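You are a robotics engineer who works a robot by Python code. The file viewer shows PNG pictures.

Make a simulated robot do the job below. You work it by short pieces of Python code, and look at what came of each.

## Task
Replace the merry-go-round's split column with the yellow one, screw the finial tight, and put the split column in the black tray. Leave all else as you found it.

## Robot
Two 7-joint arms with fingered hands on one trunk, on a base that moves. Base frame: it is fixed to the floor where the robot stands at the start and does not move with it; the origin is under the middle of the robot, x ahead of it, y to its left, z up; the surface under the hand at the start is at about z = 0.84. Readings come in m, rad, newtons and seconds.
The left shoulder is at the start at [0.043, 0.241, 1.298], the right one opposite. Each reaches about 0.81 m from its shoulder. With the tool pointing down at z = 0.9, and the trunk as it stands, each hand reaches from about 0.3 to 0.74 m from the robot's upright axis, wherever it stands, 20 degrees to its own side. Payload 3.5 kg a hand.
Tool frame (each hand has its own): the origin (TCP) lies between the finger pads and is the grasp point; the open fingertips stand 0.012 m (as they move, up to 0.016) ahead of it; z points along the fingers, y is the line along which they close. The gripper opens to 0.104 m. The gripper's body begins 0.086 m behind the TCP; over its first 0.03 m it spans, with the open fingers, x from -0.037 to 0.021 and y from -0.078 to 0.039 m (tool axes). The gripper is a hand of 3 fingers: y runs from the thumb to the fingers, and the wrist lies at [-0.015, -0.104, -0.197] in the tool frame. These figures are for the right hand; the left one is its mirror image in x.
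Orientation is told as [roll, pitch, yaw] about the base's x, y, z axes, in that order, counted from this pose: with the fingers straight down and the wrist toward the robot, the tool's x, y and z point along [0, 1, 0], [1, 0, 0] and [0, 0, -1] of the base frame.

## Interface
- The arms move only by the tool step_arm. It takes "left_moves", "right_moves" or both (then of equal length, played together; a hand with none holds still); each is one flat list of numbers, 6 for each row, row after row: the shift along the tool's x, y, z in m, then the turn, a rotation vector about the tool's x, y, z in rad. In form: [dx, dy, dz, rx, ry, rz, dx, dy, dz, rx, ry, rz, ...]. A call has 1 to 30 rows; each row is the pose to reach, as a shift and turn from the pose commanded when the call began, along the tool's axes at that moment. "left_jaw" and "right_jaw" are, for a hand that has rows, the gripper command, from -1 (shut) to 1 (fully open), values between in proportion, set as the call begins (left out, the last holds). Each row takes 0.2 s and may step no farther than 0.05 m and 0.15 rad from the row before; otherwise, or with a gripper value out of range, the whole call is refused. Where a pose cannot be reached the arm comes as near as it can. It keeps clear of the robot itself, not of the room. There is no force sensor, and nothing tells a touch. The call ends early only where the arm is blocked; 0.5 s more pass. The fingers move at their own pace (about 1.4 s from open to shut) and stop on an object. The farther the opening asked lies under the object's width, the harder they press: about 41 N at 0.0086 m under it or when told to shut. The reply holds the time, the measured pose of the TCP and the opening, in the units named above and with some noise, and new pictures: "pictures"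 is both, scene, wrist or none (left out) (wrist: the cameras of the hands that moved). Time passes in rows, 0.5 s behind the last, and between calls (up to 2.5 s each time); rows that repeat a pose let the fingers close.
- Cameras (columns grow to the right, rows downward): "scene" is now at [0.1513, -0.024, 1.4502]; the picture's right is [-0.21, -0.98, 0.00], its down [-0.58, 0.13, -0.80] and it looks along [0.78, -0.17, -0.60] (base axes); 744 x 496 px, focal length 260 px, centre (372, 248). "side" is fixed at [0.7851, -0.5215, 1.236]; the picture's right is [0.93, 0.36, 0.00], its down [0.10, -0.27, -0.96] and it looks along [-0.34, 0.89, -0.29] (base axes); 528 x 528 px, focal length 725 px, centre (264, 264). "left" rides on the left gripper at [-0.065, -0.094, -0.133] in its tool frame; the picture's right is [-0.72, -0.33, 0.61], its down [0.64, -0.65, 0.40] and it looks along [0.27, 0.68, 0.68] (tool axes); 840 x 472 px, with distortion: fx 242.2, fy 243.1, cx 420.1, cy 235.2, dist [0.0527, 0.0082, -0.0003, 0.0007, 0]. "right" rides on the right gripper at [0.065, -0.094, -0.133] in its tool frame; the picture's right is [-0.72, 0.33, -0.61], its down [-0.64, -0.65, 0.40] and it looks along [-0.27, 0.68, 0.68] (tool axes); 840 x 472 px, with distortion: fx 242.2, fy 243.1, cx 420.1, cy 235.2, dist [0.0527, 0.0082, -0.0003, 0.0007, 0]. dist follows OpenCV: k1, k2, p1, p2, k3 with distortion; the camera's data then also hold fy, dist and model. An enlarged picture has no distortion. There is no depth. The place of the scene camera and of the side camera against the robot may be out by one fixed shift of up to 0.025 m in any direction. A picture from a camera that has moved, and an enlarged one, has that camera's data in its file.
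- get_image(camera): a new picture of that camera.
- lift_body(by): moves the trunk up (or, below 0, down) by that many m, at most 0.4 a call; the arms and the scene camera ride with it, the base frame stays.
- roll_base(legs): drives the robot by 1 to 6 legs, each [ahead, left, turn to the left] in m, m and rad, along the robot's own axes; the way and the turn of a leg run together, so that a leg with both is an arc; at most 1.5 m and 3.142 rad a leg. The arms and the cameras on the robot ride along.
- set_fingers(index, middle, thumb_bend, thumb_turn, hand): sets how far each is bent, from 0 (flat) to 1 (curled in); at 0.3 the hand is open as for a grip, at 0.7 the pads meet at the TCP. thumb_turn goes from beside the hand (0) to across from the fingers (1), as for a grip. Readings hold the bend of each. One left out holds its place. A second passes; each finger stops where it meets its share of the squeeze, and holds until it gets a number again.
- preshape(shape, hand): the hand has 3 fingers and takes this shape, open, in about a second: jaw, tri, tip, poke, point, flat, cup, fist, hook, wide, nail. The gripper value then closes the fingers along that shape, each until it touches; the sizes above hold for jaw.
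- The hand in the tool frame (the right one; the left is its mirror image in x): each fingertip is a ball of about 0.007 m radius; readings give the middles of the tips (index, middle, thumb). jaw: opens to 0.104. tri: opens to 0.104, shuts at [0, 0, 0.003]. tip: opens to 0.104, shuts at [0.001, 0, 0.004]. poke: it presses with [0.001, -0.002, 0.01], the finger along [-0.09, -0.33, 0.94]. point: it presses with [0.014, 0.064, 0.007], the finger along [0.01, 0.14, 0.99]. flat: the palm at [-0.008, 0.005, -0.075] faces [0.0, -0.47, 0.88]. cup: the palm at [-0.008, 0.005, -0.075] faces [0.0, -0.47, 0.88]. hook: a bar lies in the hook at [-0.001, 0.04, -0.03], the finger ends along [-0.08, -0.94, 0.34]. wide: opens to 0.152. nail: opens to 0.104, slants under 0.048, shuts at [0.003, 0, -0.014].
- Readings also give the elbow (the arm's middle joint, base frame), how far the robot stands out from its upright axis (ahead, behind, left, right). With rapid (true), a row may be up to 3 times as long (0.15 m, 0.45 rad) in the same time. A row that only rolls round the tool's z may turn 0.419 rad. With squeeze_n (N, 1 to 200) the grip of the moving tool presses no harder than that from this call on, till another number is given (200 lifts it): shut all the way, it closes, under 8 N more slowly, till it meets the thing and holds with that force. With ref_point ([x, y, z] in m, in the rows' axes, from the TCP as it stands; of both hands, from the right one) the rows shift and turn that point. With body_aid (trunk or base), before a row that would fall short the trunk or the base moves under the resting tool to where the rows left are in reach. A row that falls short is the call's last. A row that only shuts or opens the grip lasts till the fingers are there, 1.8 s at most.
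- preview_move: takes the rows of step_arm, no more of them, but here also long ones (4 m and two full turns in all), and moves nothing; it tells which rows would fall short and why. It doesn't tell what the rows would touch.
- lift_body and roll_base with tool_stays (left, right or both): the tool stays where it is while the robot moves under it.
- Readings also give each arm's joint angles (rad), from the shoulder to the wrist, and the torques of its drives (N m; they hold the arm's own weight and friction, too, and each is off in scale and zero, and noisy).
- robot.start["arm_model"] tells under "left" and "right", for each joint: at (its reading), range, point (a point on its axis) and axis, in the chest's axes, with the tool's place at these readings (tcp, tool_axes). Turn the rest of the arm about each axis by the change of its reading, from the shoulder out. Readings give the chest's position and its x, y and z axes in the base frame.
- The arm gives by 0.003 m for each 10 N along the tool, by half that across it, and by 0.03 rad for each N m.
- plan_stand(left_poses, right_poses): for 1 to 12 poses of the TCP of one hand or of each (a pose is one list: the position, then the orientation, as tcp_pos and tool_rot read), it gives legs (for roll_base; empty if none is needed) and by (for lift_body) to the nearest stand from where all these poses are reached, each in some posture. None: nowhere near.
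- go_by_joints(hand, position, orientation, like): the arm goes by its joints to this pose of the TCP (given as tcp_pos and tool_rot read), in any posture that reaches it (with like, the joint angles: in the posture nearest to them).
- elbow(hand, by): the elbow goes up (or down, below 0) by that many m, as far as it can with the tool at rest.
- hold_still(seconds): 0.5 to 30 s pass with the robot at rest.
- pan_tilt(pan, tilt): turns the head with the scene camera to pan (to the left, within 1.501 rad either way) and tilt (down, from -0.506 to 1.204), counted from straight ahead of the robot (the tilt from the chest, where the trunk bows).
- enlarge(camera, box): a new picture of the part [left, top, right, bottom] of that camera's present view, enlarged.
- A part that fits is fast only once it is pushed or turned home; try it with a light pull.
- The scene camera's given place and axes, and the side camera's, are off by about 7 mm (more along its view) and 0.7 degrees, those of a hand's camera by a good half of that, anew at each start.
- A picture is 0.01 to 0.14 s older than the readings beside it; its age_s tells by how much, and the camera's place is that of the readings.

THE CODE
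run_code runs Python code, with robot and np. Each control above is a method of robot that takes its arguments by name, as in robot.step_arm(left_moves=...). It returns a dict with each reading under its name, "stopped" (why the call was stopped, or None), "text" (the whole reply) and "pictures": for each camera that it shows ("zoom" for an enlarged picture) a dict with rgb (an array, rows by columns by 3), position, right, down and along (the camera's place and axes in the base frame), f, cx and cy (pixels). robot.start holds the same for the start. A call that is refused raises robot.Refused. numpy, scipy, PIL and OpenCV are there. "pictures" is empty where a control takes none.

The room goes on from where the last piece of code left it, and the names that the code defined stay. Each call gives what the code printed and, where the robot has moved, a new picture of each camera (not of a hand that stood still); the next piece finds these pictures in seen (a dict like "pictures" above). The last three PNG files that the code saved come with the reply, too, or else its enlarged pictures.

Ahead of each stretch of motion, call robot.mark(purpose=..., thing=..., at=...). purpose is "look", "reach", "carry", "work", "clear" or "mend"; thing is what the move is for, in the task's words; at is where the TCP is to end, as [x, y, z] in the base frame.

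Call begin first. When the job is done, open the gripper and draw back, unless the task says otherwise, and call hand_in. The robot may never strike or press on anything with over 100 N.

Request:
begin()

```text
The code runs in /workdir/runs/start0.
t: 0.0
left_tcp_pos: [0.4326, 0.1833, 1.0593]
left_tool_rot: [0.002, 0.001, -0.001]
left_gripper_width: 0.1038
left_shape: jaw
left_bend: [0.3, 0.3, 0.3, 0.97]
left_fingertips: [[-0.0064, 0.0578, 0.0031], [0.0104, 0.0595, 0.004], [0.0001, -0.0586, 0.0021]]
left_joint angles: [0.461, 0.178, -0.269, 2.293, 0.11, -2.002, 0.353]
left_joint torques: [8.5, 0.7, 2.0, 3.3, -0.15, 0.52, 0.08]
left_elbow: [0.1817, 0.2869, 1.0306]
right_tcp_pos: [0.4602, -0.1973, 1.0955]
right_tool_rot: [0.0, 0.0, -0.001]
right_gripper_width: 0.1033
right_shape: jaw
right_bend: [0.3, 0.3, 0.3, 0.97]
right_fingertips: [[0.0052, 0.0589, 0.0028], [-0.0109, 0.0591, 0.0043], [-0.0006, -0.0591, 0.0019]]
right_joint angles: [0.759, 0.543, -0.499, 2.206, 0.532, -1.92, 0.745]
right_joint torques: [10.22, 2.26, 3.55, 2.48, -0.41, 0.53, 0.02]
right_elbow: [0.2311, -0.3825, 1.1084]
trunk travel left (down, up): [-0.394, 0.36]
robot x, y, heading: [0.0003, 0.0055, 0.003]
stands out: [0.536, 0.24, 0.346, 0.457]
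chest position: [0.0247, -0.0, 1.3008]
chest axes: [[0.9979, 0.0, -0.0648], [0.0, 1.0, 0.0], [0.0648, 0.0, 0.9979]]
head pan, tilt: [-0.213, 0.639]
at 0 s; pictures: scene, right, left, side
```

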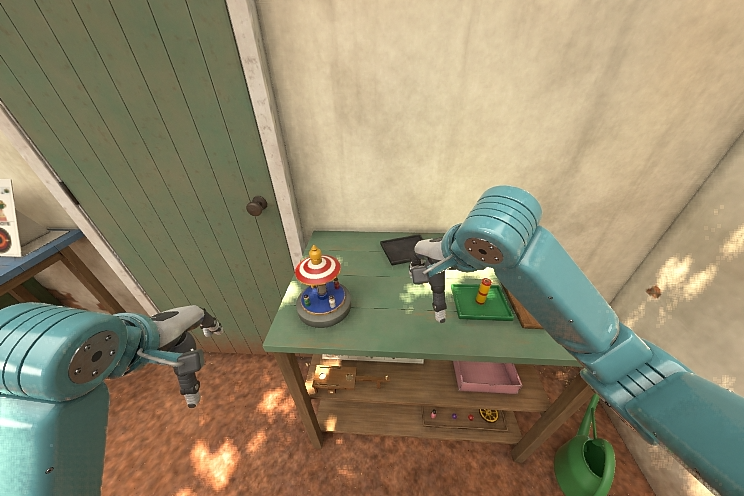

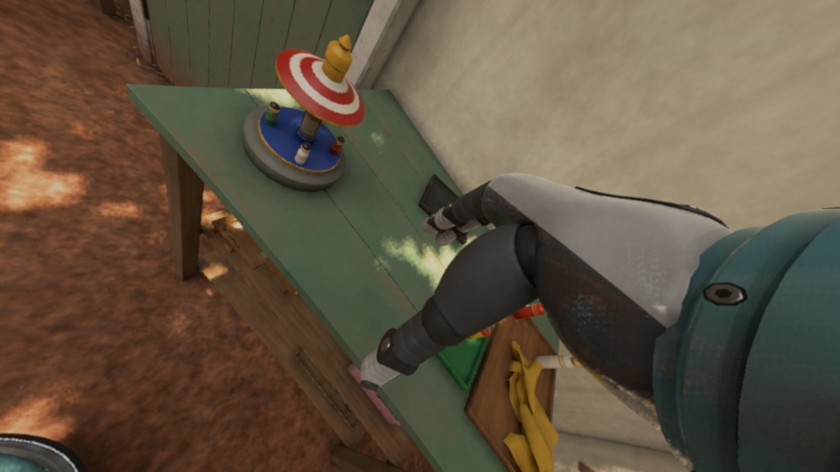

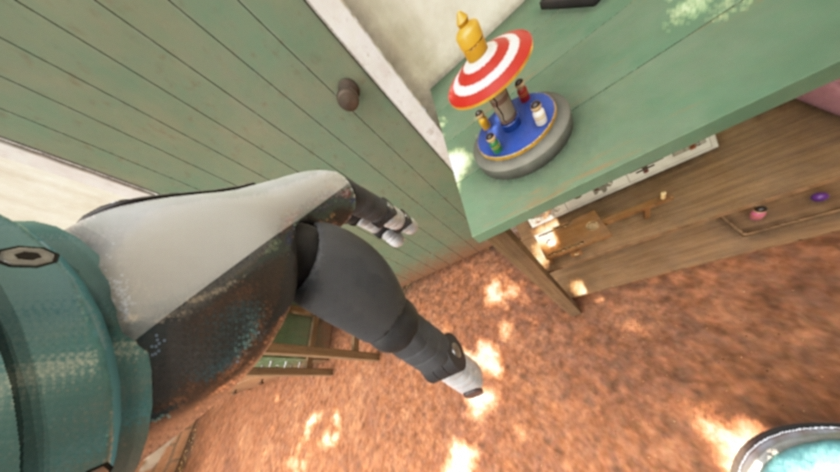

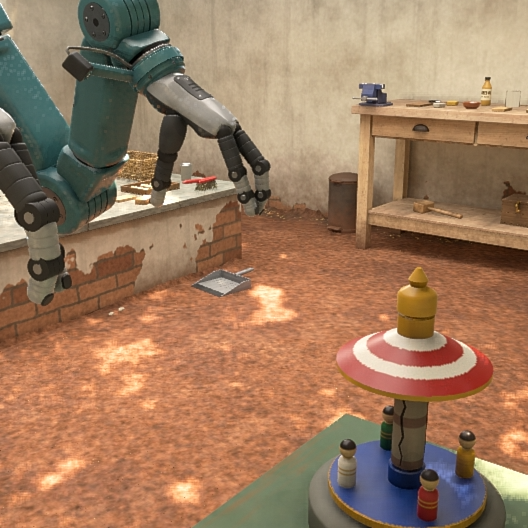

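```python
import numpy as np, cv2
from PIL import Image
print(robot.start.keys())
for k,v in robot.start['pictures'].items():
    print(k,{a:b for a,b in v.items() if a!='rgb'})
print(robot.start['arm_model'])
def sv(p,name): Image.fromarray(np.asarray(p['rgb']).astype(np.uint8)).save(name)
z1=robot.enlarge(camera='side',box=[300,250,528,528]); sv(z1['pictures']['zoom'],'a.png')
z2=robot.enlarge(camera='scene',box=[260,220,400,340]); sv(z2['pictures']['zoom'],'b.png')
z3=robot.enlarge(camera='scene',box=[370,220,570,350]); sv(z3['pictures']['zoom'],'c.png')
print(z1['text'])
print({a:b for a,b in z1['pictures']['zoom'].items() if a!='rgb'})
```

```text
dict_keys(['stopped', 'text', 't', 'left_tcp_pos', 'left_tool_rot', 'left_gripper_width', 'left_shape', 'left_bend', 'left_fingertips', 'left_joint angles', 'left_joint torques', 'left_elbow', 'right_tcp_pos', 'right_tool_rot', 'right_gripper_width', 'right_shape', 'right_bend', 'right_fingertips', 'right_joint angles', 'right_joint torques', 'right_elbow', 'trunk travel left (down, up)', 'robot x, y, heading', 'stands out', 'chest position', 'chest axes', 'head pan, tilt', 'pictures', 'arm_model'])
scene {'position': array([ 0.1513, -0.024 ,  1.4502]), 'right': array([-0.2113, -0.9774,  0.    ]), 'down': array([-0.5834,  0.1261, -0.8023]), 'along': array([ 0.7842, -0.1695, -0.5969]), 'f': 260.0, 'cx': 372.0, 'cy': 248.0, 'age_s': 0.031}
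right {'position': array([ 0.3653, -0.1314,  1.229 ]), 'right': array([ 0.3262, -0.7192,  0.6135]), 'down': array([-0.6533, -0.6406, -0.4037]), 'along': array([ 0.6833, -0.269 , -0.6788]), 'f': 242.2, 'cx': 420.1, 'cy': 235.2, 'fy': 243.1, 'dist': array([ 0.0527,  0.0082, -0.0003,  0.0007,  0.    ]), 'model': 'radial', 'age_s': 0.04}
left {'position': array([0.3401, 0.1181, 1.1928]), 'right': array([-0.3266, -0.7191, -0.6133]), 'down': array([-0.6518,  0.6413, -0.4048]), 'along': array([ 0.6844,  0.2676, -0.6782]), 'f': 242.2, 'cx': 420.1, 'cy': 235.2, 'fy': 243.1, 'dist': array([ 0.0527,  0.0082, -0.0003,  0.0007,  0.    ]), 'model': 'radial', 'age_s': 0.033}
side {'position': array([ 0.7851, -0.5215,  1.236 ]), 'right': array([0.934 , 0.3573, 0.    ]), 'down': array([ 0.1048, -0.274 , -0.956 ]), 'along': array([-0.3416,  0.8929, -0.2934]), 'f': 725.3, 'cx': 264.0, 'cy': 264.0, 'age_s': 0.018}
{'left': {'at': [0.46129, 0.17802, -0.26843, 2.29389, 0.1103, -2.00259, 0.35186], 'range': [[-1.15192, 2.96706], [-0.40143, 2.56563], [-2.56563, 2.56563], [0.03491, 2.51327], [-2.86234, 2.86234], [-2.00713, 2.00713], [-3.00197, 3.00197]], 'point': [[0.02, 0.1735, 0.0], [0.02, 0.2405, 0.0], [0.0596, 0.2565, -0.0797], [0.1775, 0.2864, -0.2547], [0.237, 0.2574, -0.1885], [0.3077, 0.1982, -0.0232], [0.3435, 0.1981, -0.0649]], 'axis': [[0.0, -1.0, 0.0], [0.8955, 0.0, 0.4451], [-0.438, -0.177, 0.8814], [-0.1616, -0.949, -0.2709], [-0.3732, 0.3129, -0.8734], [-0.2612, -0.9388, -0.2247], [-0.6523, 0.0001, 0.7579]], 'slides': [False, False, False, False, False, False, False], 'tcp': [0.4247, 0.183, -0.2132], 'tool_axes': [[0.0, 1.0, -0.0001], [0.9979, 0.0, 0.0648], [0.0648, -0.0001, -0.9979]]}, 'right': {'at': [0.75835, 0.54315, -0.49899, 2.20662, 0.53145, -1.92073, 0.74438], 'range': [[-1.15192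, 2.96706], [-0.40143, 2.56563], [-2.56563, 2.56563], [0.03491, 2.51327], [-2.86234, 2.86234], [-2.00713, 2.00713], [-3.00197, 3.00197]], 'point': [[0.02, -0.1735, 0.0], [0.02, -0.2405, 0.0], [0.0733, -0.2873, -0.0562], [0.2208, -0.3846, -0.1752], [0.2749, -0.3329, -0.1191], [0.3317, -0.2124, 0.0154], [0.3676, -0.2124, -0.0263]], 'axis': [[0.0, -1.0, 0.0], [-0.7259, 0.0, -0.6878], [0.5888, -0.5169, -0.6215], [0.0353, -0.7517, 0.6586], [0.3001, 0.6366, 0.7105], [0.5136, -0.7354, 0.442], [0.6523, -0.0001, -0.758]], 'slides': [False, False, False, False, False, False, False], 'tcp': [0.4487, -0.1973, -0.1746], 'tool_axes': [[0.0, 1.0, -0.0001], [0.9979, 0.0, 0.0648], [0.0648, -0.0001, -0.9979]]}}
1.90 times; it has an f, cx and cy of its own
{'position': array([ 0.7851, -0.5215,  1.236 ]), 'right': array([0.934 , 0.3573, 0.    ]), 'down': array([ 0.1048, -0.274 , -0.956 ]), 'along': array([-0.3416,  0.8929, -0.2934]), 'f': 1377.6, 'cx': 26.6, 'cy': 26.6, 'age_s': 0.018}
at 0 s; pictures: a.png, b.png, c.png
```

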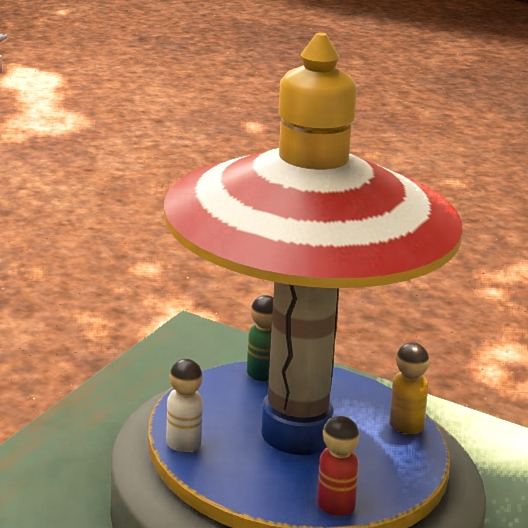

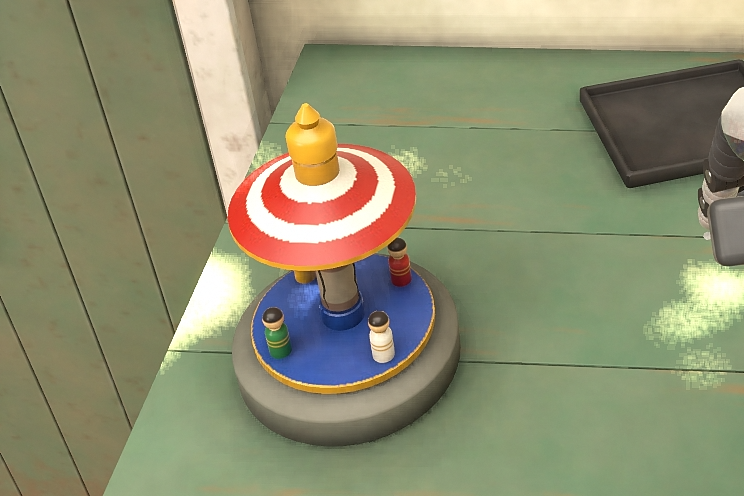

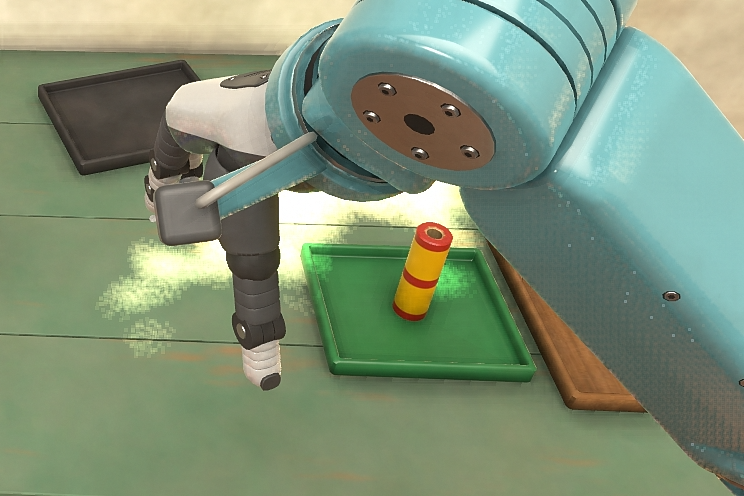

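```python
Z={}
def zoom(cam,box,name,key=None):
    r=robot.enlarge(camera=cam,box=box); p=r['pictures']['zoom']; sv(p,name); Z[key or name]=p
    print(name,r['text'][:80],p['rgb'].shape,{a:(np.round(b,4).tolist() if a!='model' else b) for a,b in p.items() if a!='rgb'})
    return p
zoom('side',[365,255,475,365],'a.png','side_top')
zoom('right',[230,20,410,200],'b.png','right_mgr')
zoom('left',[420,0,600,190],'c.png','left_mgr')
```

```text
a.png 4.80 times; it has an f, cx and cy of its own (528, 528, 3) {'position': [0.7851, -0.5215, 1.236], 'right': [0.934, 0.3573, 0.0], 'down': [0.1048, -0.274, -0.956], 'along': [-0.3416, 0.8929, -0.2934], 'f': 3481.6, 'cx': -484.8, 'cy': 43.2, 'age_s': 0.018}
b.png 2.77 times; it has an f, cx and cy of its own (475, 840, 3) {'position': [0.3653, -0.1314, 1.229], 'right': [0.3262, -0.7192, 0.6135], 'down': [-0.6533, -0.6406, -0.4037], 'along': [0.6833, -0.269, -0.6788], 'f': 669.8, 'cx': 687.9, 'cy': 568.2, 'age_s': 0.04}
c.png 2.65 times; it has an f, cx and cy of its own (475, 840, 3) {'position': [0.3401, 0.1181, 1.1928], 'right': [-0.3266, -0.7191, -0.6133], 'down': [-0.6518, 0.6413, -0.4048], 'along': [0.6844, 0.2676, -0.6782], 'f': 641.1, 'cx': 189.9, 'cy': 589.8, 'age_s': 0.033}
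at 0 s; pictures: a.png, b.png, c.png
```

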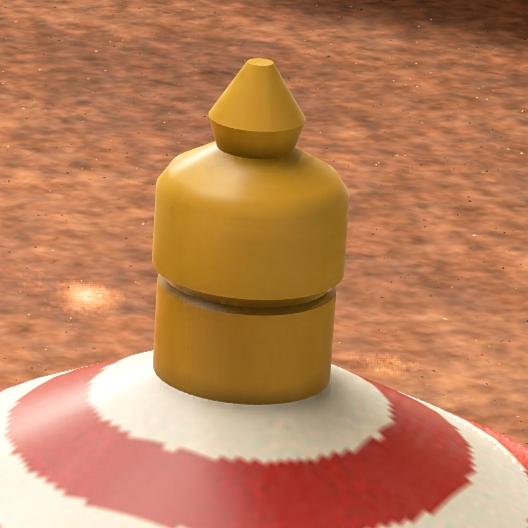

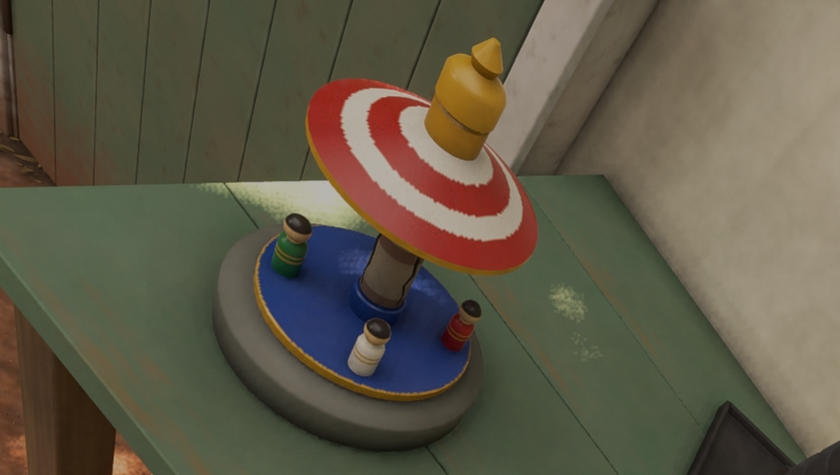

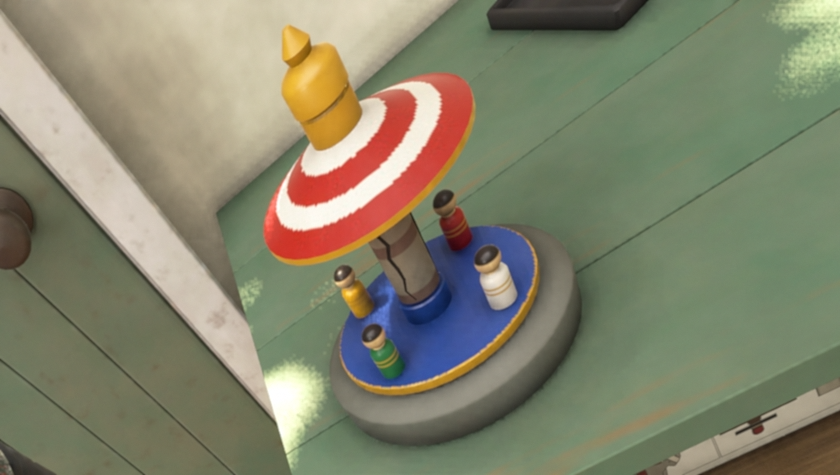

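```python
Z['side1']=z1['pictures']['zoom'];Z['scene_mgr']=z2['pictures']['zoom'];Z['scene_tray']=z3['pictures']['zoom']
def ray(p,u,v):
    if 'dist' in p and p.get('dist') is not None:
        K=np.array([[p['f'],0,p['cx']],[0,p['fy'],p['cy']],[0,0,1]])
        x,y=cv2.undistortPoints(np.array([[[u,v]]],float),K,np.array(p['dist']))[0,0]
    else:
        x=(u-p['cx'])/p['f'];y=(v-p['cy'])/p.get('fy',p['f'])
    d=np.array(p['along'])+x*np.array(p['right'])+y*np.array(p['down'])
    return np.array(p['position']),d/np.linalg.norm(d)
def proj(p,X):
    X=np.atleast_2d(X)-np.array(p['position'])
    c=np.stack([X@np.array(p['right']),X@np.array(p['down']),X@np.array(p['along'])],1)
    x=c[:,0]/c[:,2];y=c[:,1]/c[:,2]
    if p.get('dist') is not None:
        k1,k2,p1,p2,k3=p['dist'];r2=x*x+y*y;rad=1+k1*r2+k2*r2*r2
        x,y=x*rad+2*p1*x*y+p2*(r2+2*x*x),y*rad+p1*(r2+2*y*y)+2*p2*x*y
    return np.stack([p['cx']+p['f']*x,p['cy']+p.get('fy',p['f'])*y],1)
def tri(obs):
    A=np.zeros((3,3));b=np.zeros(3);R=[]
    for p,u,v in obs:
        o,d=ray(p,u,v);M=np.eye(3)-np.outer(d,d);A+=M;b+=M@o;R.append((o,M))
    X=np.linalg.solve(A,b)
    return X,[np.round(M@(X-o),4) for o,M in R]
def onz(p,u,v,z):
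    o,d=ray(p,u,v);return o+d*(z-o[2])/d[2]
tip=[(Z['side_top'],259,62),(Z['right_mgr'],494,39),(Z['left_mgr'],289,27),(Z['scene_mgr'],306,105)]
print(tri(tip)); print(tri(tip[1:3])); print(tri([tip[0],tip[3]]))
# figure heads
wh=[(Z['side1'],186,376),(Z['right_mgr'],377,331),(Z['left_mgr'],487,259),(Z['scene_mgr'],379,322)]
gr=[(Z['side1'],264,310),(Z['right_mgr'],297,227),(Z['left_mgr'],374,337),(Z['scene_mgr'],274,319)]
rd=[(Z['side1'],341,434),(Z['right_mgr'],471,311),(Z['left_mgr'],444,202),(Z['scene_mgr'],397,247)]
for o in (wh,gr,rd): print(tri(o)); print('   ',tri(o[1:3]))
# table far-left corner, near-left corner
print(tri([(Z['right_mgr'],604,175),(Z['left_mgr'],217,213),(Z['scene_mgr'],305,44)]))
S=robot.start['pictures']
print(tri([(S['right'],127,85),(S['left'],474,238),(S['scene'],264,346),(S['side'],345,414)]))
```

```text
(array([0.70204466, 0.00332994, 1.06797601]), [array([-0.006 , -0.0025, -0.0053]), array([ 0.0012, -0.0005,  0.0022]), array([ 0.0021,  0.0065, -0.0002]), array([ 0.0026, -0.0035,  0.0034])])
(array([ 6.90818887e-01, -2.08283469e-04,  1.07102632e+00]), [array([0.0001, 0.0001, 0.0003]), array([-0.0001, -0.0001, -0.0003])])
(array([0.70436198, 0.0087302 , 1.06753243]), [array([-0.003 , -0.0018, -0.0043]), array([0.003 , 0.0018, 0.0043])])
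(array([ 0.65713844, -0.02052046,  0.91868202]), [array([-0.007 , -0.0043, -0.0042]), array([0.0017, 0.    , 0.0016]), array([ 0.0017,  0.0052, -0.0008]), array([ 0.0036, -0.0009,  0.0034])])
    (array([ 0.64902443, -0.02300393,  0.92452128]), [array([0.0003, 0.0001, 0.0003]), array([-0.0003, -0.0001, -0.0003])])
(array([0.67669667, 0.04755906, 0.91796511]), [array([-0.0069, -0.0041, -0.0053]), array([ 0.0013, -0.0002,  0.0011]), array([0.0012, 0.0053, 0.    ]), array([ 0.0044, -0.001 ,  0.0041])])
    (array([0.66854119, 0.04380539, 0.92368081]), [array([-0., -0., -0.]), array([0., 0., 0.])])
(array([ 0.72558036, -0.04039872,  0.91861676]), [array([-0.0066, -0.0038, -0.0047]), array([0.0018, 0.0002, 0.0022]), array([ 0.0018,  0.0054, -0.0007]), array([ 0.003 , -0.0018,  0.0033])])
    (array([ 0.71575087, -0.04260881,  0.92429833]), [array([0.0004, 0.0001, 0.0005]), array([-0.0004, -0.0001, -0.0005])])
(array([1.1185799 , 0.01657526, 0.84766068]), [array([-0.0007,  0.0031, -0.0002]), array([-0.0001,  0.0017, -0.0007]), array([ 0.0008, -0.0048,  0.0008])])
(array([0.60490263, 0.17303537, 0.8377822 ]), [array([ 0.0005, -0.0014, -0.0008]), array([0.0015, 0.0046, 0.0017]), array([0.0059, 0.002 , 0.005 ]), array([-0.008 , -0.0053, -0.0059])])
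at 0 s; pictures: none, as the robot has not moved
```

```python
zoom('right',[400,260,640,472],'a.png','right_tr')
zoom('scene',[440,260,530,330],'b.png','scene_yel')
zoom('scene',[240,210,640,476],'c.png','scene_tab')
for nm,(u,v) in dict(nl=(264,346),fl=(313,231),nr=(580,360)).items(): print(nm,onz(S['scene'],u,v,0.84))
p=Z['scene_tray']
for nm,(u,v) in dict(b1=(38,86),b2=(186,61),b3=(80,172),g1=(302,245),g2=(331,372),g3=(535,378),g4=(480,247),ycol=(411,310)).items(): print(nm,onz(p,u,v,0.845))
```

```text
a.png 2.36 times; it has an f, cx and cy of its own (475, 840, 3) {'position': [0.3653, -0.1314, 1.229], 'right': [0.3262, -0.7192, 0.6135], 'down': [-0.6533, -0.6406, -0.4037], 'along': [0.6833, -0.269, -0.6788], 'f': 572.3, 'cx': 195.4, 'cy': -56.0, 'age_s': 0.04}
b.png 7.09 times; it has an f, cx and cy of its own (496, 744, 3) {'position': [0.1513, -0.024, 1.4502], 'right': [-0.2113, -0.9774, 0.0], 'down': [-0.5834, 0.1261, -0.8023], 'along': [0.7842, -0.1695, -0.5969], 'f': 1842.6, 'cx': -428.7, 'cy': -85.0, 'age_s': 0.031}
c.png 1.86 times; it has an f, cx and cy of its own (496, 744, 3) {'position': [0.1513, -0.024, 1.4502], 'right': [-0.2113, -0.9774, 0.0], 'down': [-0.5834, 0.1261, -0.8023], 'along': [0.7842, -0.1695, -0.5969], 'f': 483.7, 'cx': 245.5, 'cy': 71.3, 'age_s': 0.031}
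nl [0.59374755 0.16871899 0.84      ]
fl [1.12670898 0.02536996 0.84      ]
nr [ 0.3868643  -0.60480302  0.84      ]
b1 [ 0.98273396 -0.23767168  0.845     ]
b2 [ 0.99496375 -0.41197001  0.845     ]
b3 [ 0.83421284 -0.24331552  0.845     ]
g1 [ 0.69683901 -0.40803254  0.845     ]
g2 [ 0.56457437 -0.36781038  0.845     ]
g3 [ 0.52645578 -0.51747859  0.845     ]
g4 [ 0.66140569 -0.56016761  0.845     ]
ycol [ 0.60825452 -0.46157022  0.845     ]
at 0 s; pictures: a.png, b.png, c.png
```

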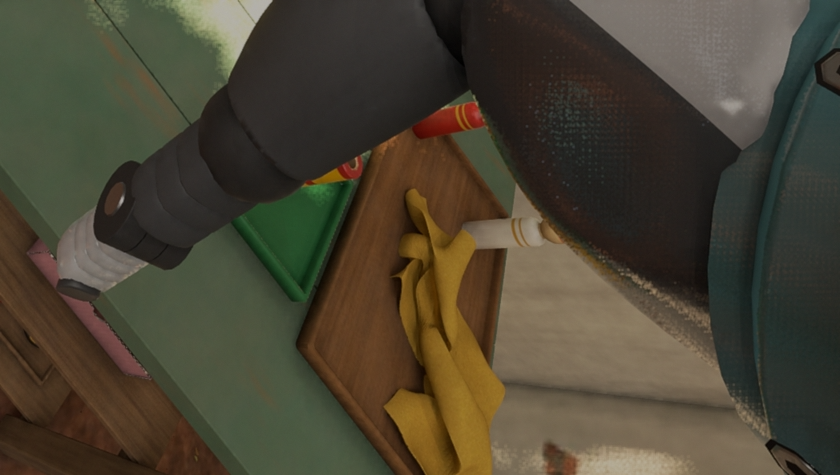

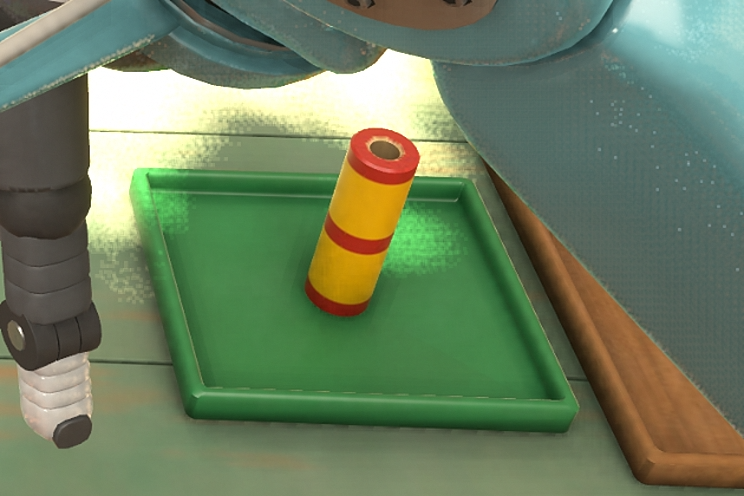

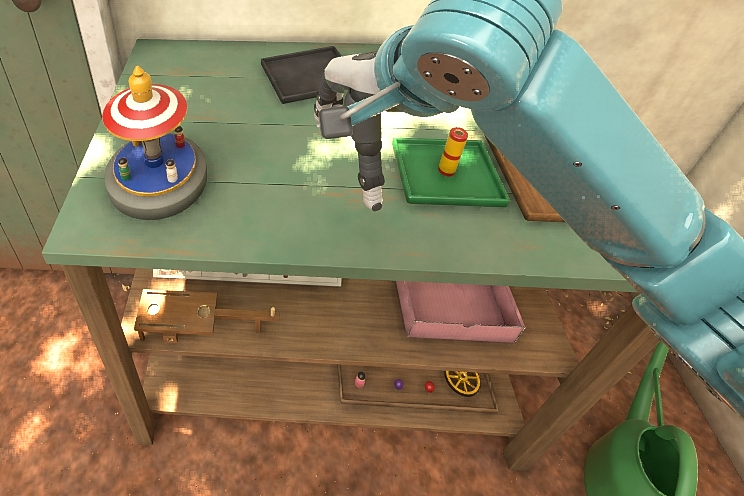

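```python
def circ(c,r,z,n=120):
    t=np.linspace(0,2*np.pi,n);return np.stack([c[0]+r*np.cos(t),c[1]+r*np.sin(t),np.full(n,z)],1)
def overlay(p,curves,name,scale=1,col=(0,255,255)):
    im=np.ascontiguousarray(np.asarray(p['rgb']).astype(np.uint8))
    if scale!=1: im=cv2.resize(im,None,fx=scale,fy=scale,interpolation=cv2.INTER_CUBIC)
    for c in curves:
        uv=(proj(p,c)+0.5)*scale-0.5
        for q in uv: cv2.circle(im,(int(round(q[0])),int(round(q[1]))),1,col,-1)
    Image.fromarray(im).save(name)
def onaxis(p,u,v,c):
    # closest approach of a ray to the vertical axis through c: (radius, z)
    o,d=ray(p,u,v);h=d[:2];t=((np.array(c[:2])-o[:2])@h)/(h@h);X=o+t*d
    return np.linalg.norm(X[:2]-c[:2])*np.sign(np.cross(h,X[:2]-c[:2])),X[2]
# axis as the side camera sees it (depth from the hand cameras)
o,d=ray(Z['side_top'],259,62); c0=np.array([0.693,0.0,1.071]); cs=o+d*((c0-o)@d); print('side tip',cs)
p=Z['side_top']
for nm,uv in dict(tip=(259,62),tipwL=(208,118),tipwR=(306,122),neckL=(217,143),shL=(155,192),shR=(349,200),finbL=(152,266),finbR=(344,277),hubtL=(156,281),hubtR=(336,291),hubbL=(153,366),hubbR=(331,380)).items(): print(nm,np.round(onaxis(p,*uv,cs),4))
p=Z['side1']
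for nm,uv in dict(canL=(164,205),canR=(463,229),colL=(273,300),colR=(338,300),colbL=(269,400),collarTL=(263,405),collarBL=(262,432),platL=(148,432),platR=(451,462),baseL=(111,470),baseR=(486,500)).items(): print(nm,np.round(onaxis(p,*uv,cs),4))
p=Z['scene_yel']; cy_=np.array([0.608,-0.4616])
for nm,uv in dict(tL=(351,143),tR=(420,155),tc=(385,149),hL=(370,148),hR=(400,152),bL=(306,290),bR=(367,300)).items(): print(nm,np.round(onaxis(p,*uv,cy_),4))
print('knob',tri([(S['left'],348,94),(S['scene'],256,207)]))
```

```text
side tip [0.70838105 0.00321169 1.07412081]
tip [0.     1.0741]
tipwL [0.0072 1.0644]
tipwR [-0.0078  1.0649]
neckL [0.0056 1.0604]
shL [0.0148 1.0517]
shR [-0.0151  1.0527]
finbL [0.0146 1.0392]
finbR [-0.0152  1.0398]
hubtL [0.0138 1.0367]
hubtR [-0.0142  1.0373]
hubbL [0.0135 1.0221]
hubbR [-0.0144  1.0222]
canL [0.0593 0.9979]
canR [-0.0602  0.9994]
colL [0.0125 0.9562]
colR [-0.014   0.9594]
colbL [0.0117 0.9083]
collarTL [0.0141 0.9056]
collarBL [0.0139 0.8922]
platL [0.0631 0.8898]
platR [-0.0648  0.894 ]
baseL [0.0788 0.8711]
baseR [-0.0801  0.8808]
tL [0.0158 0.9277]
tR [-0.0095  0.9335]
tc [0.0032 0.9303]
hL [0.0085 0.9283]
hR [-0.0024  0.9314]
bL [0.0135 0.8409]
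bR [-0.0103  0.8484]
knob (array([0.9862131 , 0.18492549, 1.04335855]), [array([0.0002, 0.0033, 0.0021]), array([-0.0002, -0.0033, -0.0021])])
at 0 s; pictures: none, as the robot has not moved
```

```python
from scipy.spatial.transform import Rotation as Rot
R0=np.array([[0,1,0],[1,0,0],[0,0,-1.]]).T
def rpy2R(r): return Rot.from_euler('xyz',r).as_matrix()@R0
def R2rpy(R): return Rot.from_matrix(R@R0.T).as_euler('xyz')
st=robot.start
p=zoom('side',[60,10,300,250],'a.png','side_hand')
P=np.array(st['left_tcp_pos']);R=rpy2R(st['left_tool_rot'])
tips=np.array(st['left_fingertips'])@R.T+P
ax=np.array([P+R@np.array([0,0,-s]) for s in np.arange(0,0.101,0.01)])
overlay(p,[tips,ax],'a.png',scale=2)
print(proj(p,tips))
p=zoom('scene',[130,290,260,420],'b.png','scene_lh')
overlay(p,[tips,ax],'b.png',scale=1.5)
print(proj(p,tips))
for z in (0.1,0.2,0.3,0.4,0.5,0.6): print(z,onz(S['right'],55,440,z),onz(S['left'],765,432,z))
```

```text
a.png 2.20 times; it has an f, cx and cy of its own (528, 528, 3) {'position': [0.7851, -0.5215, 1.236], 'right': [0.934, 0.3573, 0.0], 'down': [0.1048, -0.274, -0.956], 'along': [-0.3416, 0.8929, -0.2934], 'f': 1595.7, 'cx': 448.8, 'cy': 558.8, 'age_s': 0.018}
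[[395.94110742 455.54854607]
 [412.24995586 450.21868828]
 [192.49414149 431.9593785 ]]
b.png 3.82 times; it has an f, cx and cy of its own (496, 744, 3) {'position': [0.1513, -0.024, 1.4502], 'right': [-0.2113, -0.9774, 0.0], 'down': [-0.5834, 0.1261, -0.8023], 'along': [0.7842, -0.1695, -0.5969], 'f': 992.2, 'cx': 1047.3, 'cy': -160.2, 'age_s': 0.031}
[[478.09912941 144.97325484]
 [441.17198581 149.47858542]
 [384.55311593 400.85351456]]
0.1 [ 0.22647252 -0.00271077  0.1       ] [0.22423055 0.0090488  0.1       ]
0.2 [ 0.23876902 -0.01410929  0.2       ] [0.23483354 0.01902786 0.2       ]
0.3 [ 0.25106552 -0.0255078   0.3       ] [0.24543653 0.02900693 0.3       ]
0.4 [ 0.26336202 -0.03690632  0.4       ] [0.25603952 0.03898599 0.4       ]
0.5 [ 0.27565852 -0.04830483  0.5       ] [0.2666425  0.04896505 0.5       ]
0.6 [ 0.28795502 -0.05970335  0.6       ] [0.27724549 0.05894411 0.6       ]
at 0 s; pictures: a.png, b.png
```

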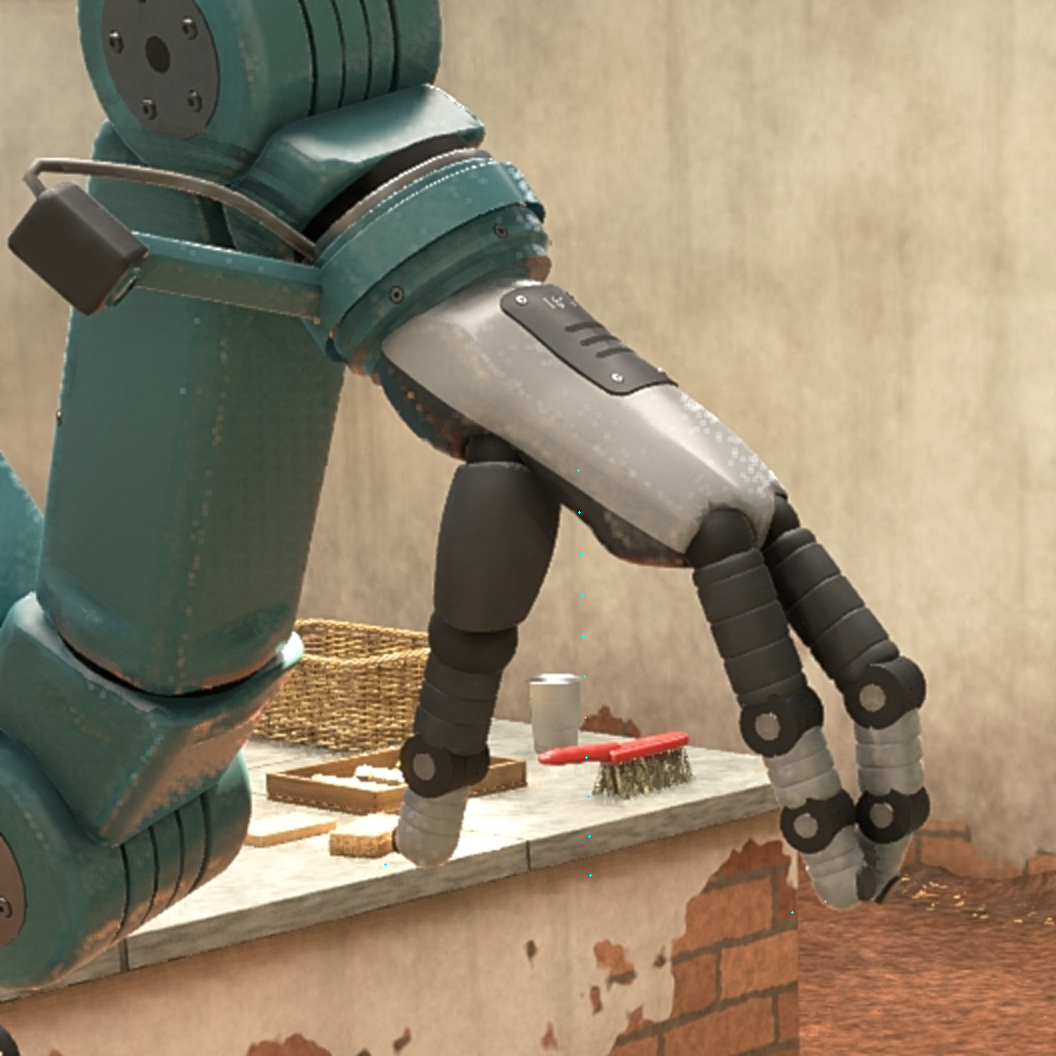

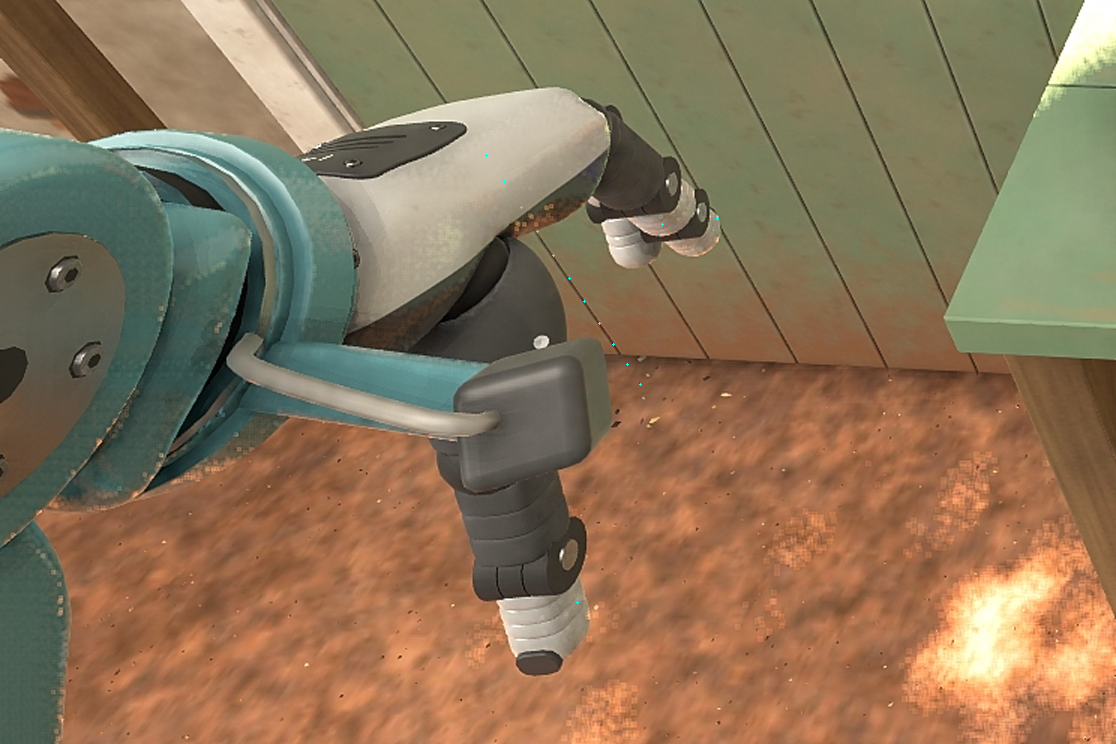

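```python
from scipy.optimize import least_squares
AM=st['arm_model']
def fk(h,q):
    m=AM[h];R=np.eye(3);t=np.zeros(3);pts=[]
    for i in range(7):
        a=np.array(m['axis'][i]);a=a/np.linalg.norm(a);pt=np.array(m['point'][i])
        pts.append(R@pt+t)
        Ri=Rot.from_rotvec(a*(q[i]-m['at'][i])).as_matrix()
        t=R@(pt-Ri@pt)+t;R=R@Ri
    return R@np.array(m['tcp'])+t,R@np.array(m['tool_axes']).T,np.array(pts)
def Rz(a): return Rot.from_rotvec([0,0,a]).as_matrix()
CH0=np.array(st['chest position']);CA0=np.array(st['chest axes']).T
def chest(x,y,th,dz=0): return np.array([x,y,0])+Rz(th)@(CH0+[0,0,dz]),Rz(th)@CA0
def ik(h,ch,P,R,q0,w=0.01):
    cp,cR=ch;Pl=cR.T@(P-cp);Rl=cR.T@R;rg=np.array(AM[h]['range'])
    def f(q):
        p,r,_=fk(h,q)
        return np.r_[(p-Pl)*5,Rot.from_matrix(r@Rl.T).as_rotvec(),w*(q-q0)]
    s=least_squares(f,np.clip(q0,rg[:,0]+.031,rg[:,1]-.031),bounds=(rg[:,0]+.03,rg[:,1]-.03),max_nfev=40)
    return s.x,np.linalg.norm(s.fun[:6])
C=np.array([0.692,0.0,1.044])
def yawrange(h,ch,P,y0):
    q=np.array(AM[h]['at'])
    for _ in range(3): q,e=ik(h,ch,P,rpy2R([0,0,y0]),q)
    if e>0.003: return None
    out=[]
    for s in (-1,1):
        qq=q.copy();y=y0
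        while abs(y-y0)<4:
            q2,e=ik(h,ch,P,rpy2R([0,0,y+s*0.15]),qq)
            if e>0.003 or np.abs(q2-qq).max()>0.6: break
            qq=q2;y+=s*0.15
        out.append((round(np.degrees(y-y0)),np.round(qq,1).tolist()))
    return out
import time
t0=time.time()
for (x,y,th) in [(0.18,-0.05,-0.26),(0.16,-0.12,-0.26)]:
  for dz in (0,0.12):
    for h in ('left','right'):
        print((x,y,th,dz),h,yawrange(h,chest(x,y,th,dz),C,th))
print(time.time()-t0)
```

```text
(0.18, -0.05, -0.26, 0) left [(-215, [1.7, 0.2, -1.9, 1.0, 1.9, -2.0, -3.0]), (60, [0.6, -0.4, -0.2, 1.8, -1.0, -2.0, 0.8])]
(0.18, -0.05, -0.26, 0) right [(0, [1.3, -0.4, -1.4, 1.1, 0.6, -1.6, 1.4]), (103, [1.4, -0.4, -1.3, 0.5, 1.7, -1.2, -1.1])]
(0.18, -0.05, -0.26, 0.12) left [(-198, [1.3, 0.1, -1.4, 0.6, 1.4, -2.0, -2.9]), (95, [0.6, -0.3, -0.1, 1.3, -0.9, -2.0, 1.6])]
(0.18, -0.05, -0.26, 0.12) right None
(0.16, -0.12, -0.26, 0) left [(-206, [1.7, 0.4, -1.9, 1.0, 1.9, -2.0, -3.0]), (77, [0.6, -0.3, 0.0, 1.8, -1.1, -2.0, 0.9])]
(0.16, -0.12, -0.26, 0) right None
(0.16, -0.12, -0.26, 0.12) left [(-189, [1.2, 0.3, -1.3, 0.6, 1.4, -2.0, -2.9]), (120, [0.7, -0.4, 0.3, 1.2, -1.1, -2.0, 1.8])]
(0.16, -0.12, -0.26, 0.12) right None
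6.405216693878174
at 0 s; pictures: none, as the robot has not moved
```

```python
def slantR(az,sl):
    # right hand pointing along azimuth az, sl from straight down; closing line level
    z=np.array([np.cos(az)*np.sin(sl),np.sin(az)*np.sin(sl),-np.cos(sl)]);y=np.array([np.sin(az),-np.cos(az),0]);return np.stack([np.cross(y,z),y,z],1)
D=np.radians
def pose(P,R): return list(map(float,P))+list(map(float,R2rpy(R)))
Lp=[pose(C,rpy2R([0,0,y])) for y in (-2.6,-1.2,0.4)]+[pose([0.62,-0.13,0.85],rpy2R([0,0,-0.8]))]
Rp=[pose([0.692,0,0.965],slantR(D(60),D(55))),pose([0.692,0,1.135],slantR(D(60),D(55))),pose([0.89,-0.315,0.905],slantR(D(25),D(55))),pose([0.60,-0.47,0.905],slantR(D(25),D(55)))]
r=robot.plan_stand(left_poses=Lp,right_poses=Rp);print(r['text'])
def best(h,ch,P,R):
    bestv=None
    for q0 in (np.array(AM[h]['at']),np.array([0.6,0.3,0,1.4,0,-0.5,0]),np.array([0.6,0.3,-0.5,1.4,1,-0.8,0])):
        q=q0
        for _ in range(2): q,e=ik(h,ch,np.array(P),R,q)
        if bestv is None or e<bestv[1]-1e-3: bestv=(q,e)
    return bestv
for stand in [(0.21,-0.08,-0.26,0),(0.21,-0.08,-0.1,0),(0.21,-0.08,0,0),(0.20,-0.12,0.0,0)]:
    ch=chest(*stand);print(stand,yawrange('left',ch,C,stand[2]))
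    for ps in Rp:
        q,e=best('right',ch,ps[:3],rpy2R(ps[3:]));print('   R',ps[:3],round(e,4),np.round(q,2))
    q,e=best('left',ch,Lp[-1][:3],rpy2R(Lp[-1][3:]));print('   L',round(e,4),np.round(q,2))
```

```text
legs: [[0.3, -0.075, 0.0]]
by: 0.0
(0.21, -0.08, -0.26, 0) [(-223, [1.7, 0.4, -1.8, 1.4, 1.8, -2.0, -2.9]), (60, [0.4, -0.4, -0.2, 2.0, -1.0, -2.0, 0.7])]
   R [0.692, 0.0, 0.965] 0.0 [ 0.26 -0.25 -0.83  1.51 -0.39 -0.79  1.57]
   R [0.692, 0.0, 1.135] 0.0 [ 0.58 -0.29 -0.9   1.82 -0.19 -1.35  1.59]
   R [0.89, -0.315, 0.905] 0.0001 [ 0.97 -0.15 -0.86  0.35 -0.65 -0.46  2.65]
   R [0.6, -0.47, 0.905] 0.0 [-0.16  0.01  0.21  1.91  0.29 -0.62  0.91]
   L 0.0 [ 0.17  0.19 -0.58  1.85  0.16 -1.18  0.09]
(0.21, -0.08, -0.1, 0) [(-215, [1.7, 0.1, -1.9, 1.0, 1.9, -2.0, -2.9]), (43, [0.5, -0.3, -0.3, 1.9, -0.8, -2.0, 0.7])]
   R [0.692, 0.0, 0.965] 0.0 [ 0.23 -0.14 -0.77  1.66 -0.44 -0.86  1.66]
   R [0.692, 0.0, 1.135] 0.0 [ 0.56 -0.18 -0.83  1.96 -0.24 -1.44  1.63]
   R [0.89, -0.315, 0.905] 0.0 [ 0.68  0.05 -0.47  0.9  -0.59 -0.62  2.24]
   R [0.6, -0.47, 0.905] 0.0 [-0.27 -0.05  0.41  2.    0.38 -0.61  0.84]
   L 0.0 [ 0.27  0.07 -0.67  1.7   0.19 -1.17  0.  ]
(0.21, -0.08, 0, 0) [(-206, [1.7, -0.1, -2.0, 0.6, 2.1, -2.0, -2.9]), (34, [0.6, -0.3, -0.5, 1.8, -0.7, -2.0, 0.8])]
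   R [0.692, 0.0, 0.965] 0.0 [ 0.2  -0.07 -0.74  1.75 -0.47 -0.91  1.72]
   R [0.692, 0.0, 1.135] 0.0 [ 0.54 -0.1  -0.79  2.05 -0.26 -1.49  1.65]
   R [0.89, -0.315, 0.905] 0.0 [ 0.56  0.13 -0.34  1.08 -0.56 -0.67  2.15]
   R [0.6, -0.47, 0.905] 0.0 [-0.33 -0.1   0.53  2.04  0.46 -0.59  0.78]
   L 0.0 [ 0.32 -0.   -0.72  1.6   0.2  -1.15 -0.06]
(0.2, -0.12, 0.0, 0) [(-206, [1.7, -0.0, -2.0, 0.7, 2.0, -2.0, -2.9]), (52, [0.6, -0.4, -0.3, 1.7, -0.9, -2.0, 0.8])]
   R [0.692, 0.0, 0.965] 0.0 [ 0.31 -0.12 -0.83  1.6  -0.53 -0.93  1.86]
   R [0.692, 0.0, 1.135] 0.0 [ 0.6  -0.18 -0.84  1.9  -0.3  -1.46  1.72]
   R [0.89, -0.315, 0.905] 0.0 [ 0.65  0.11 -0.53  0.98 -0.59 -0.74  2.35]
   R [0.6, -0.47, 0.905] 0.0 [-0.33 -0.18  0.44  2.08  0.29 -0.57  0.86]
   L 0.0 [ 0.3   0.07 -0.65  1.66  0.28 -1.16 -0.13]
at 0 s; pictures: scene, side
```

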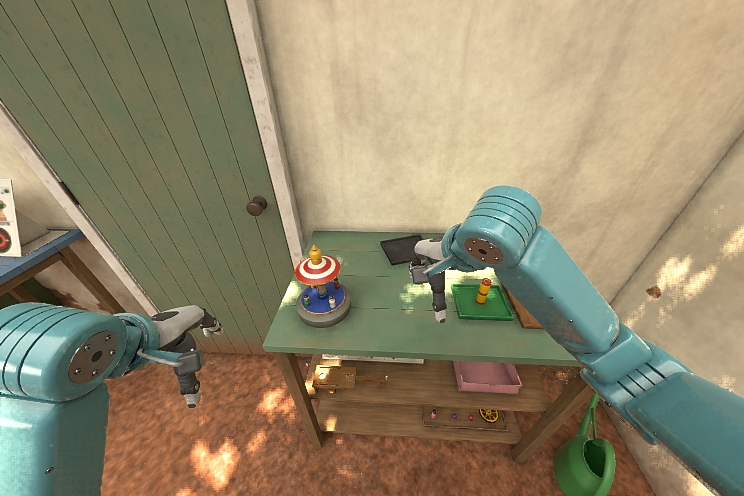

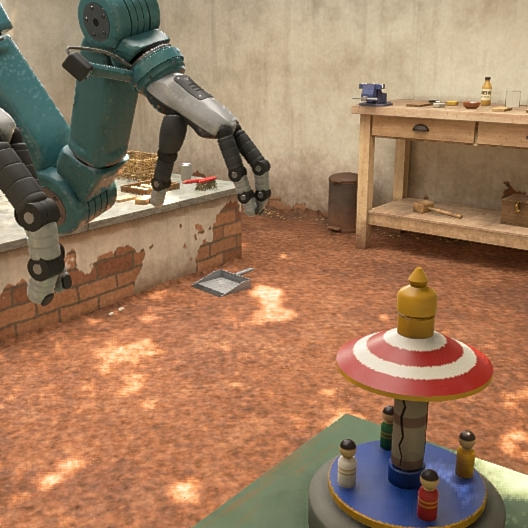

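```python
robot.mark(purpose='reach',thing='finial',at=[0.64,0.10,1.06])
r=robot.roll_base(legs=[[0.20,-0.06,-0.05]])
print(r['text'])
last=r
```

```text
t: 2.1
left_tcp_pos: [0.6391, 0.0958, 1.0591]
left_tool_rot: [0.001, 0.0, -0.054]
left_gripper_width: 0.1038
left_shape: jaw
left_bend: [0.3, 0.3, 0.3, 0.97]
left_fingertips: [[-0.0064, 0.0578, 0.0031], [0.0104, 0.0595, 0.004], [0.0001, -0.0586, 0.0021]]
left_joint angles: [0.461, 0.178, -0.269, 2.293, 0.11, -2.002, 0.353]
left_joint torques: [8.73, 0.95, 2.08, 3.21, -0.12, 0.54, 0.07]
left_elbow: [0.3992, 0.2134, 1.0344]
right_tcp_pos: [0.6456, -0.2865, 1.0967]
right_tool_rot: [0.001, 0.001, -0.053]
right_gripper_width: 0.1033
right_shape: jaw
right_bend: [0.3, 0.3, 0.3, 0.97]
right_fingertips: [[0.0052, 0.0589, 0.0028], [-0.0109, 0.0591, 0.0043], [-0.0006, -0.0591, 0.0019]]
right_joint angles: [0.757, 0.543, -0.499, 2.206, 0.532, -1.922, 0.745]
right_joint torques: [10.05, 2.23, 3.65, 2.25, -0.41, 0.49, 0.05]
right_elbow: [0.4105, -0.4618, 1.1099]
trunk travel left (down, up): [-0.394, 0.36]
robot x, y, heading: [0.1964, -0.0615, -0.052]
stands out: [0.535, 0.24, 0.346, 0.457]
chest position: [0.2201, -0.0657, 1.2994]
chest axes: [[0.9965, -0.054, -0.0644], [0.0541, 0.9985, -0.0002], [0.0644, -0.0033, 0.9979]]
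head pan, tilt: [-0.213, 0.639]
at 2 s; pictures: scene, right, left, side
```

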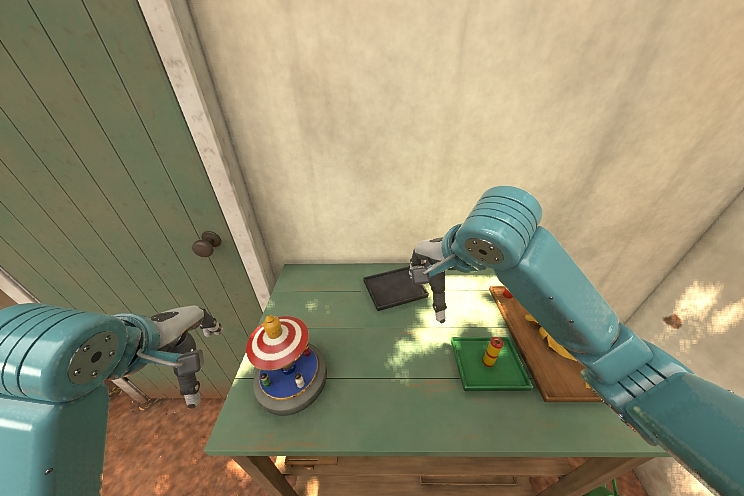

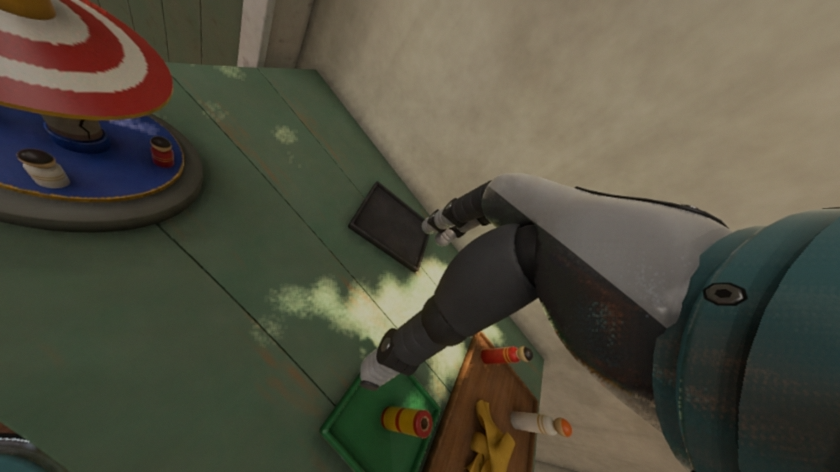

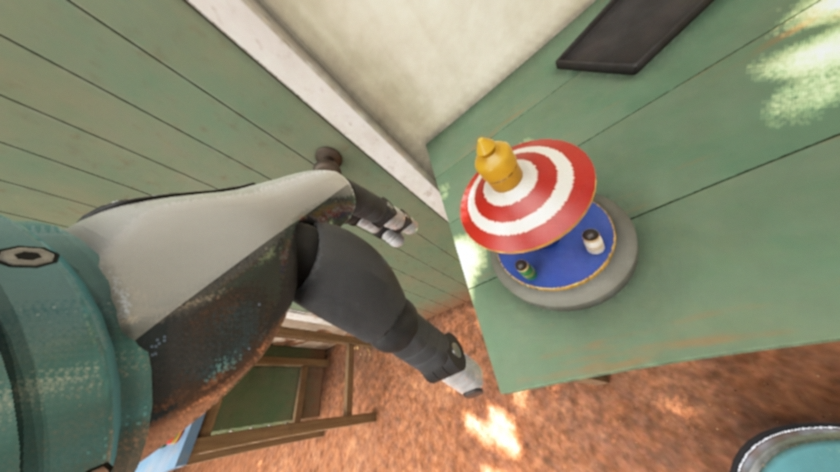

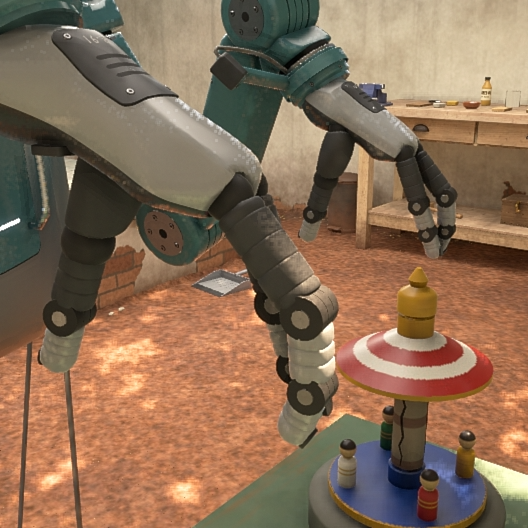

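```python
S1=dict(seen)
zoom('left',[440,115,660,320],'a.png','l2')
zoom('scene',[215,305,375,420],'b.png','s2')
zoom('side',[280,130,480,330],'c.png','d2')
```

```text
a.png 2.35 times; it has an f, cx and cy of its own (475, 840, 3) {'position': [0.5424, 0.0367, 1.1917], 'right': [-0.364, -0.701, -0.6132], 'down': [-0.6165, 0.6749, -0.4055], 'along': [0.6982, 0.2305, -0.6778], 'f': 568.8, 'cx': 130.1, 'cy': 277.2, 'age_s': 0.038}
b.png 4.31 times; it has an f, cx and cy of its own (496, 744, 3) {'position': [0.3472, -0.0959, 1.4502], 'right': [-0.2638, -0.9646, 0.0001], 'down': [-0.5755, 0.1573, -0.8026], 'along': [0.7741, -0.2117, -0.5966], 'f': 1121.6, 'cx': 704.1, 'cy': -245.8, 'age_s': 0.036}
c.png 2.64 times; it has an f, cx and cy of its own (528, 528, 3) {'position': [0.7851, -0.5215, 1.236], 'right': [0.934, 0.3573, 0.0], 'down': [0.1048, -0.274, -0.956], 'along': [-0.3416, 0.8929, -0.2934], 'f': 1914.9, 'cx': -42.2, 'cy': 353.8, 'age_s': 0.023}
at 2 s; pictures: a.png, b.png, c.png
```

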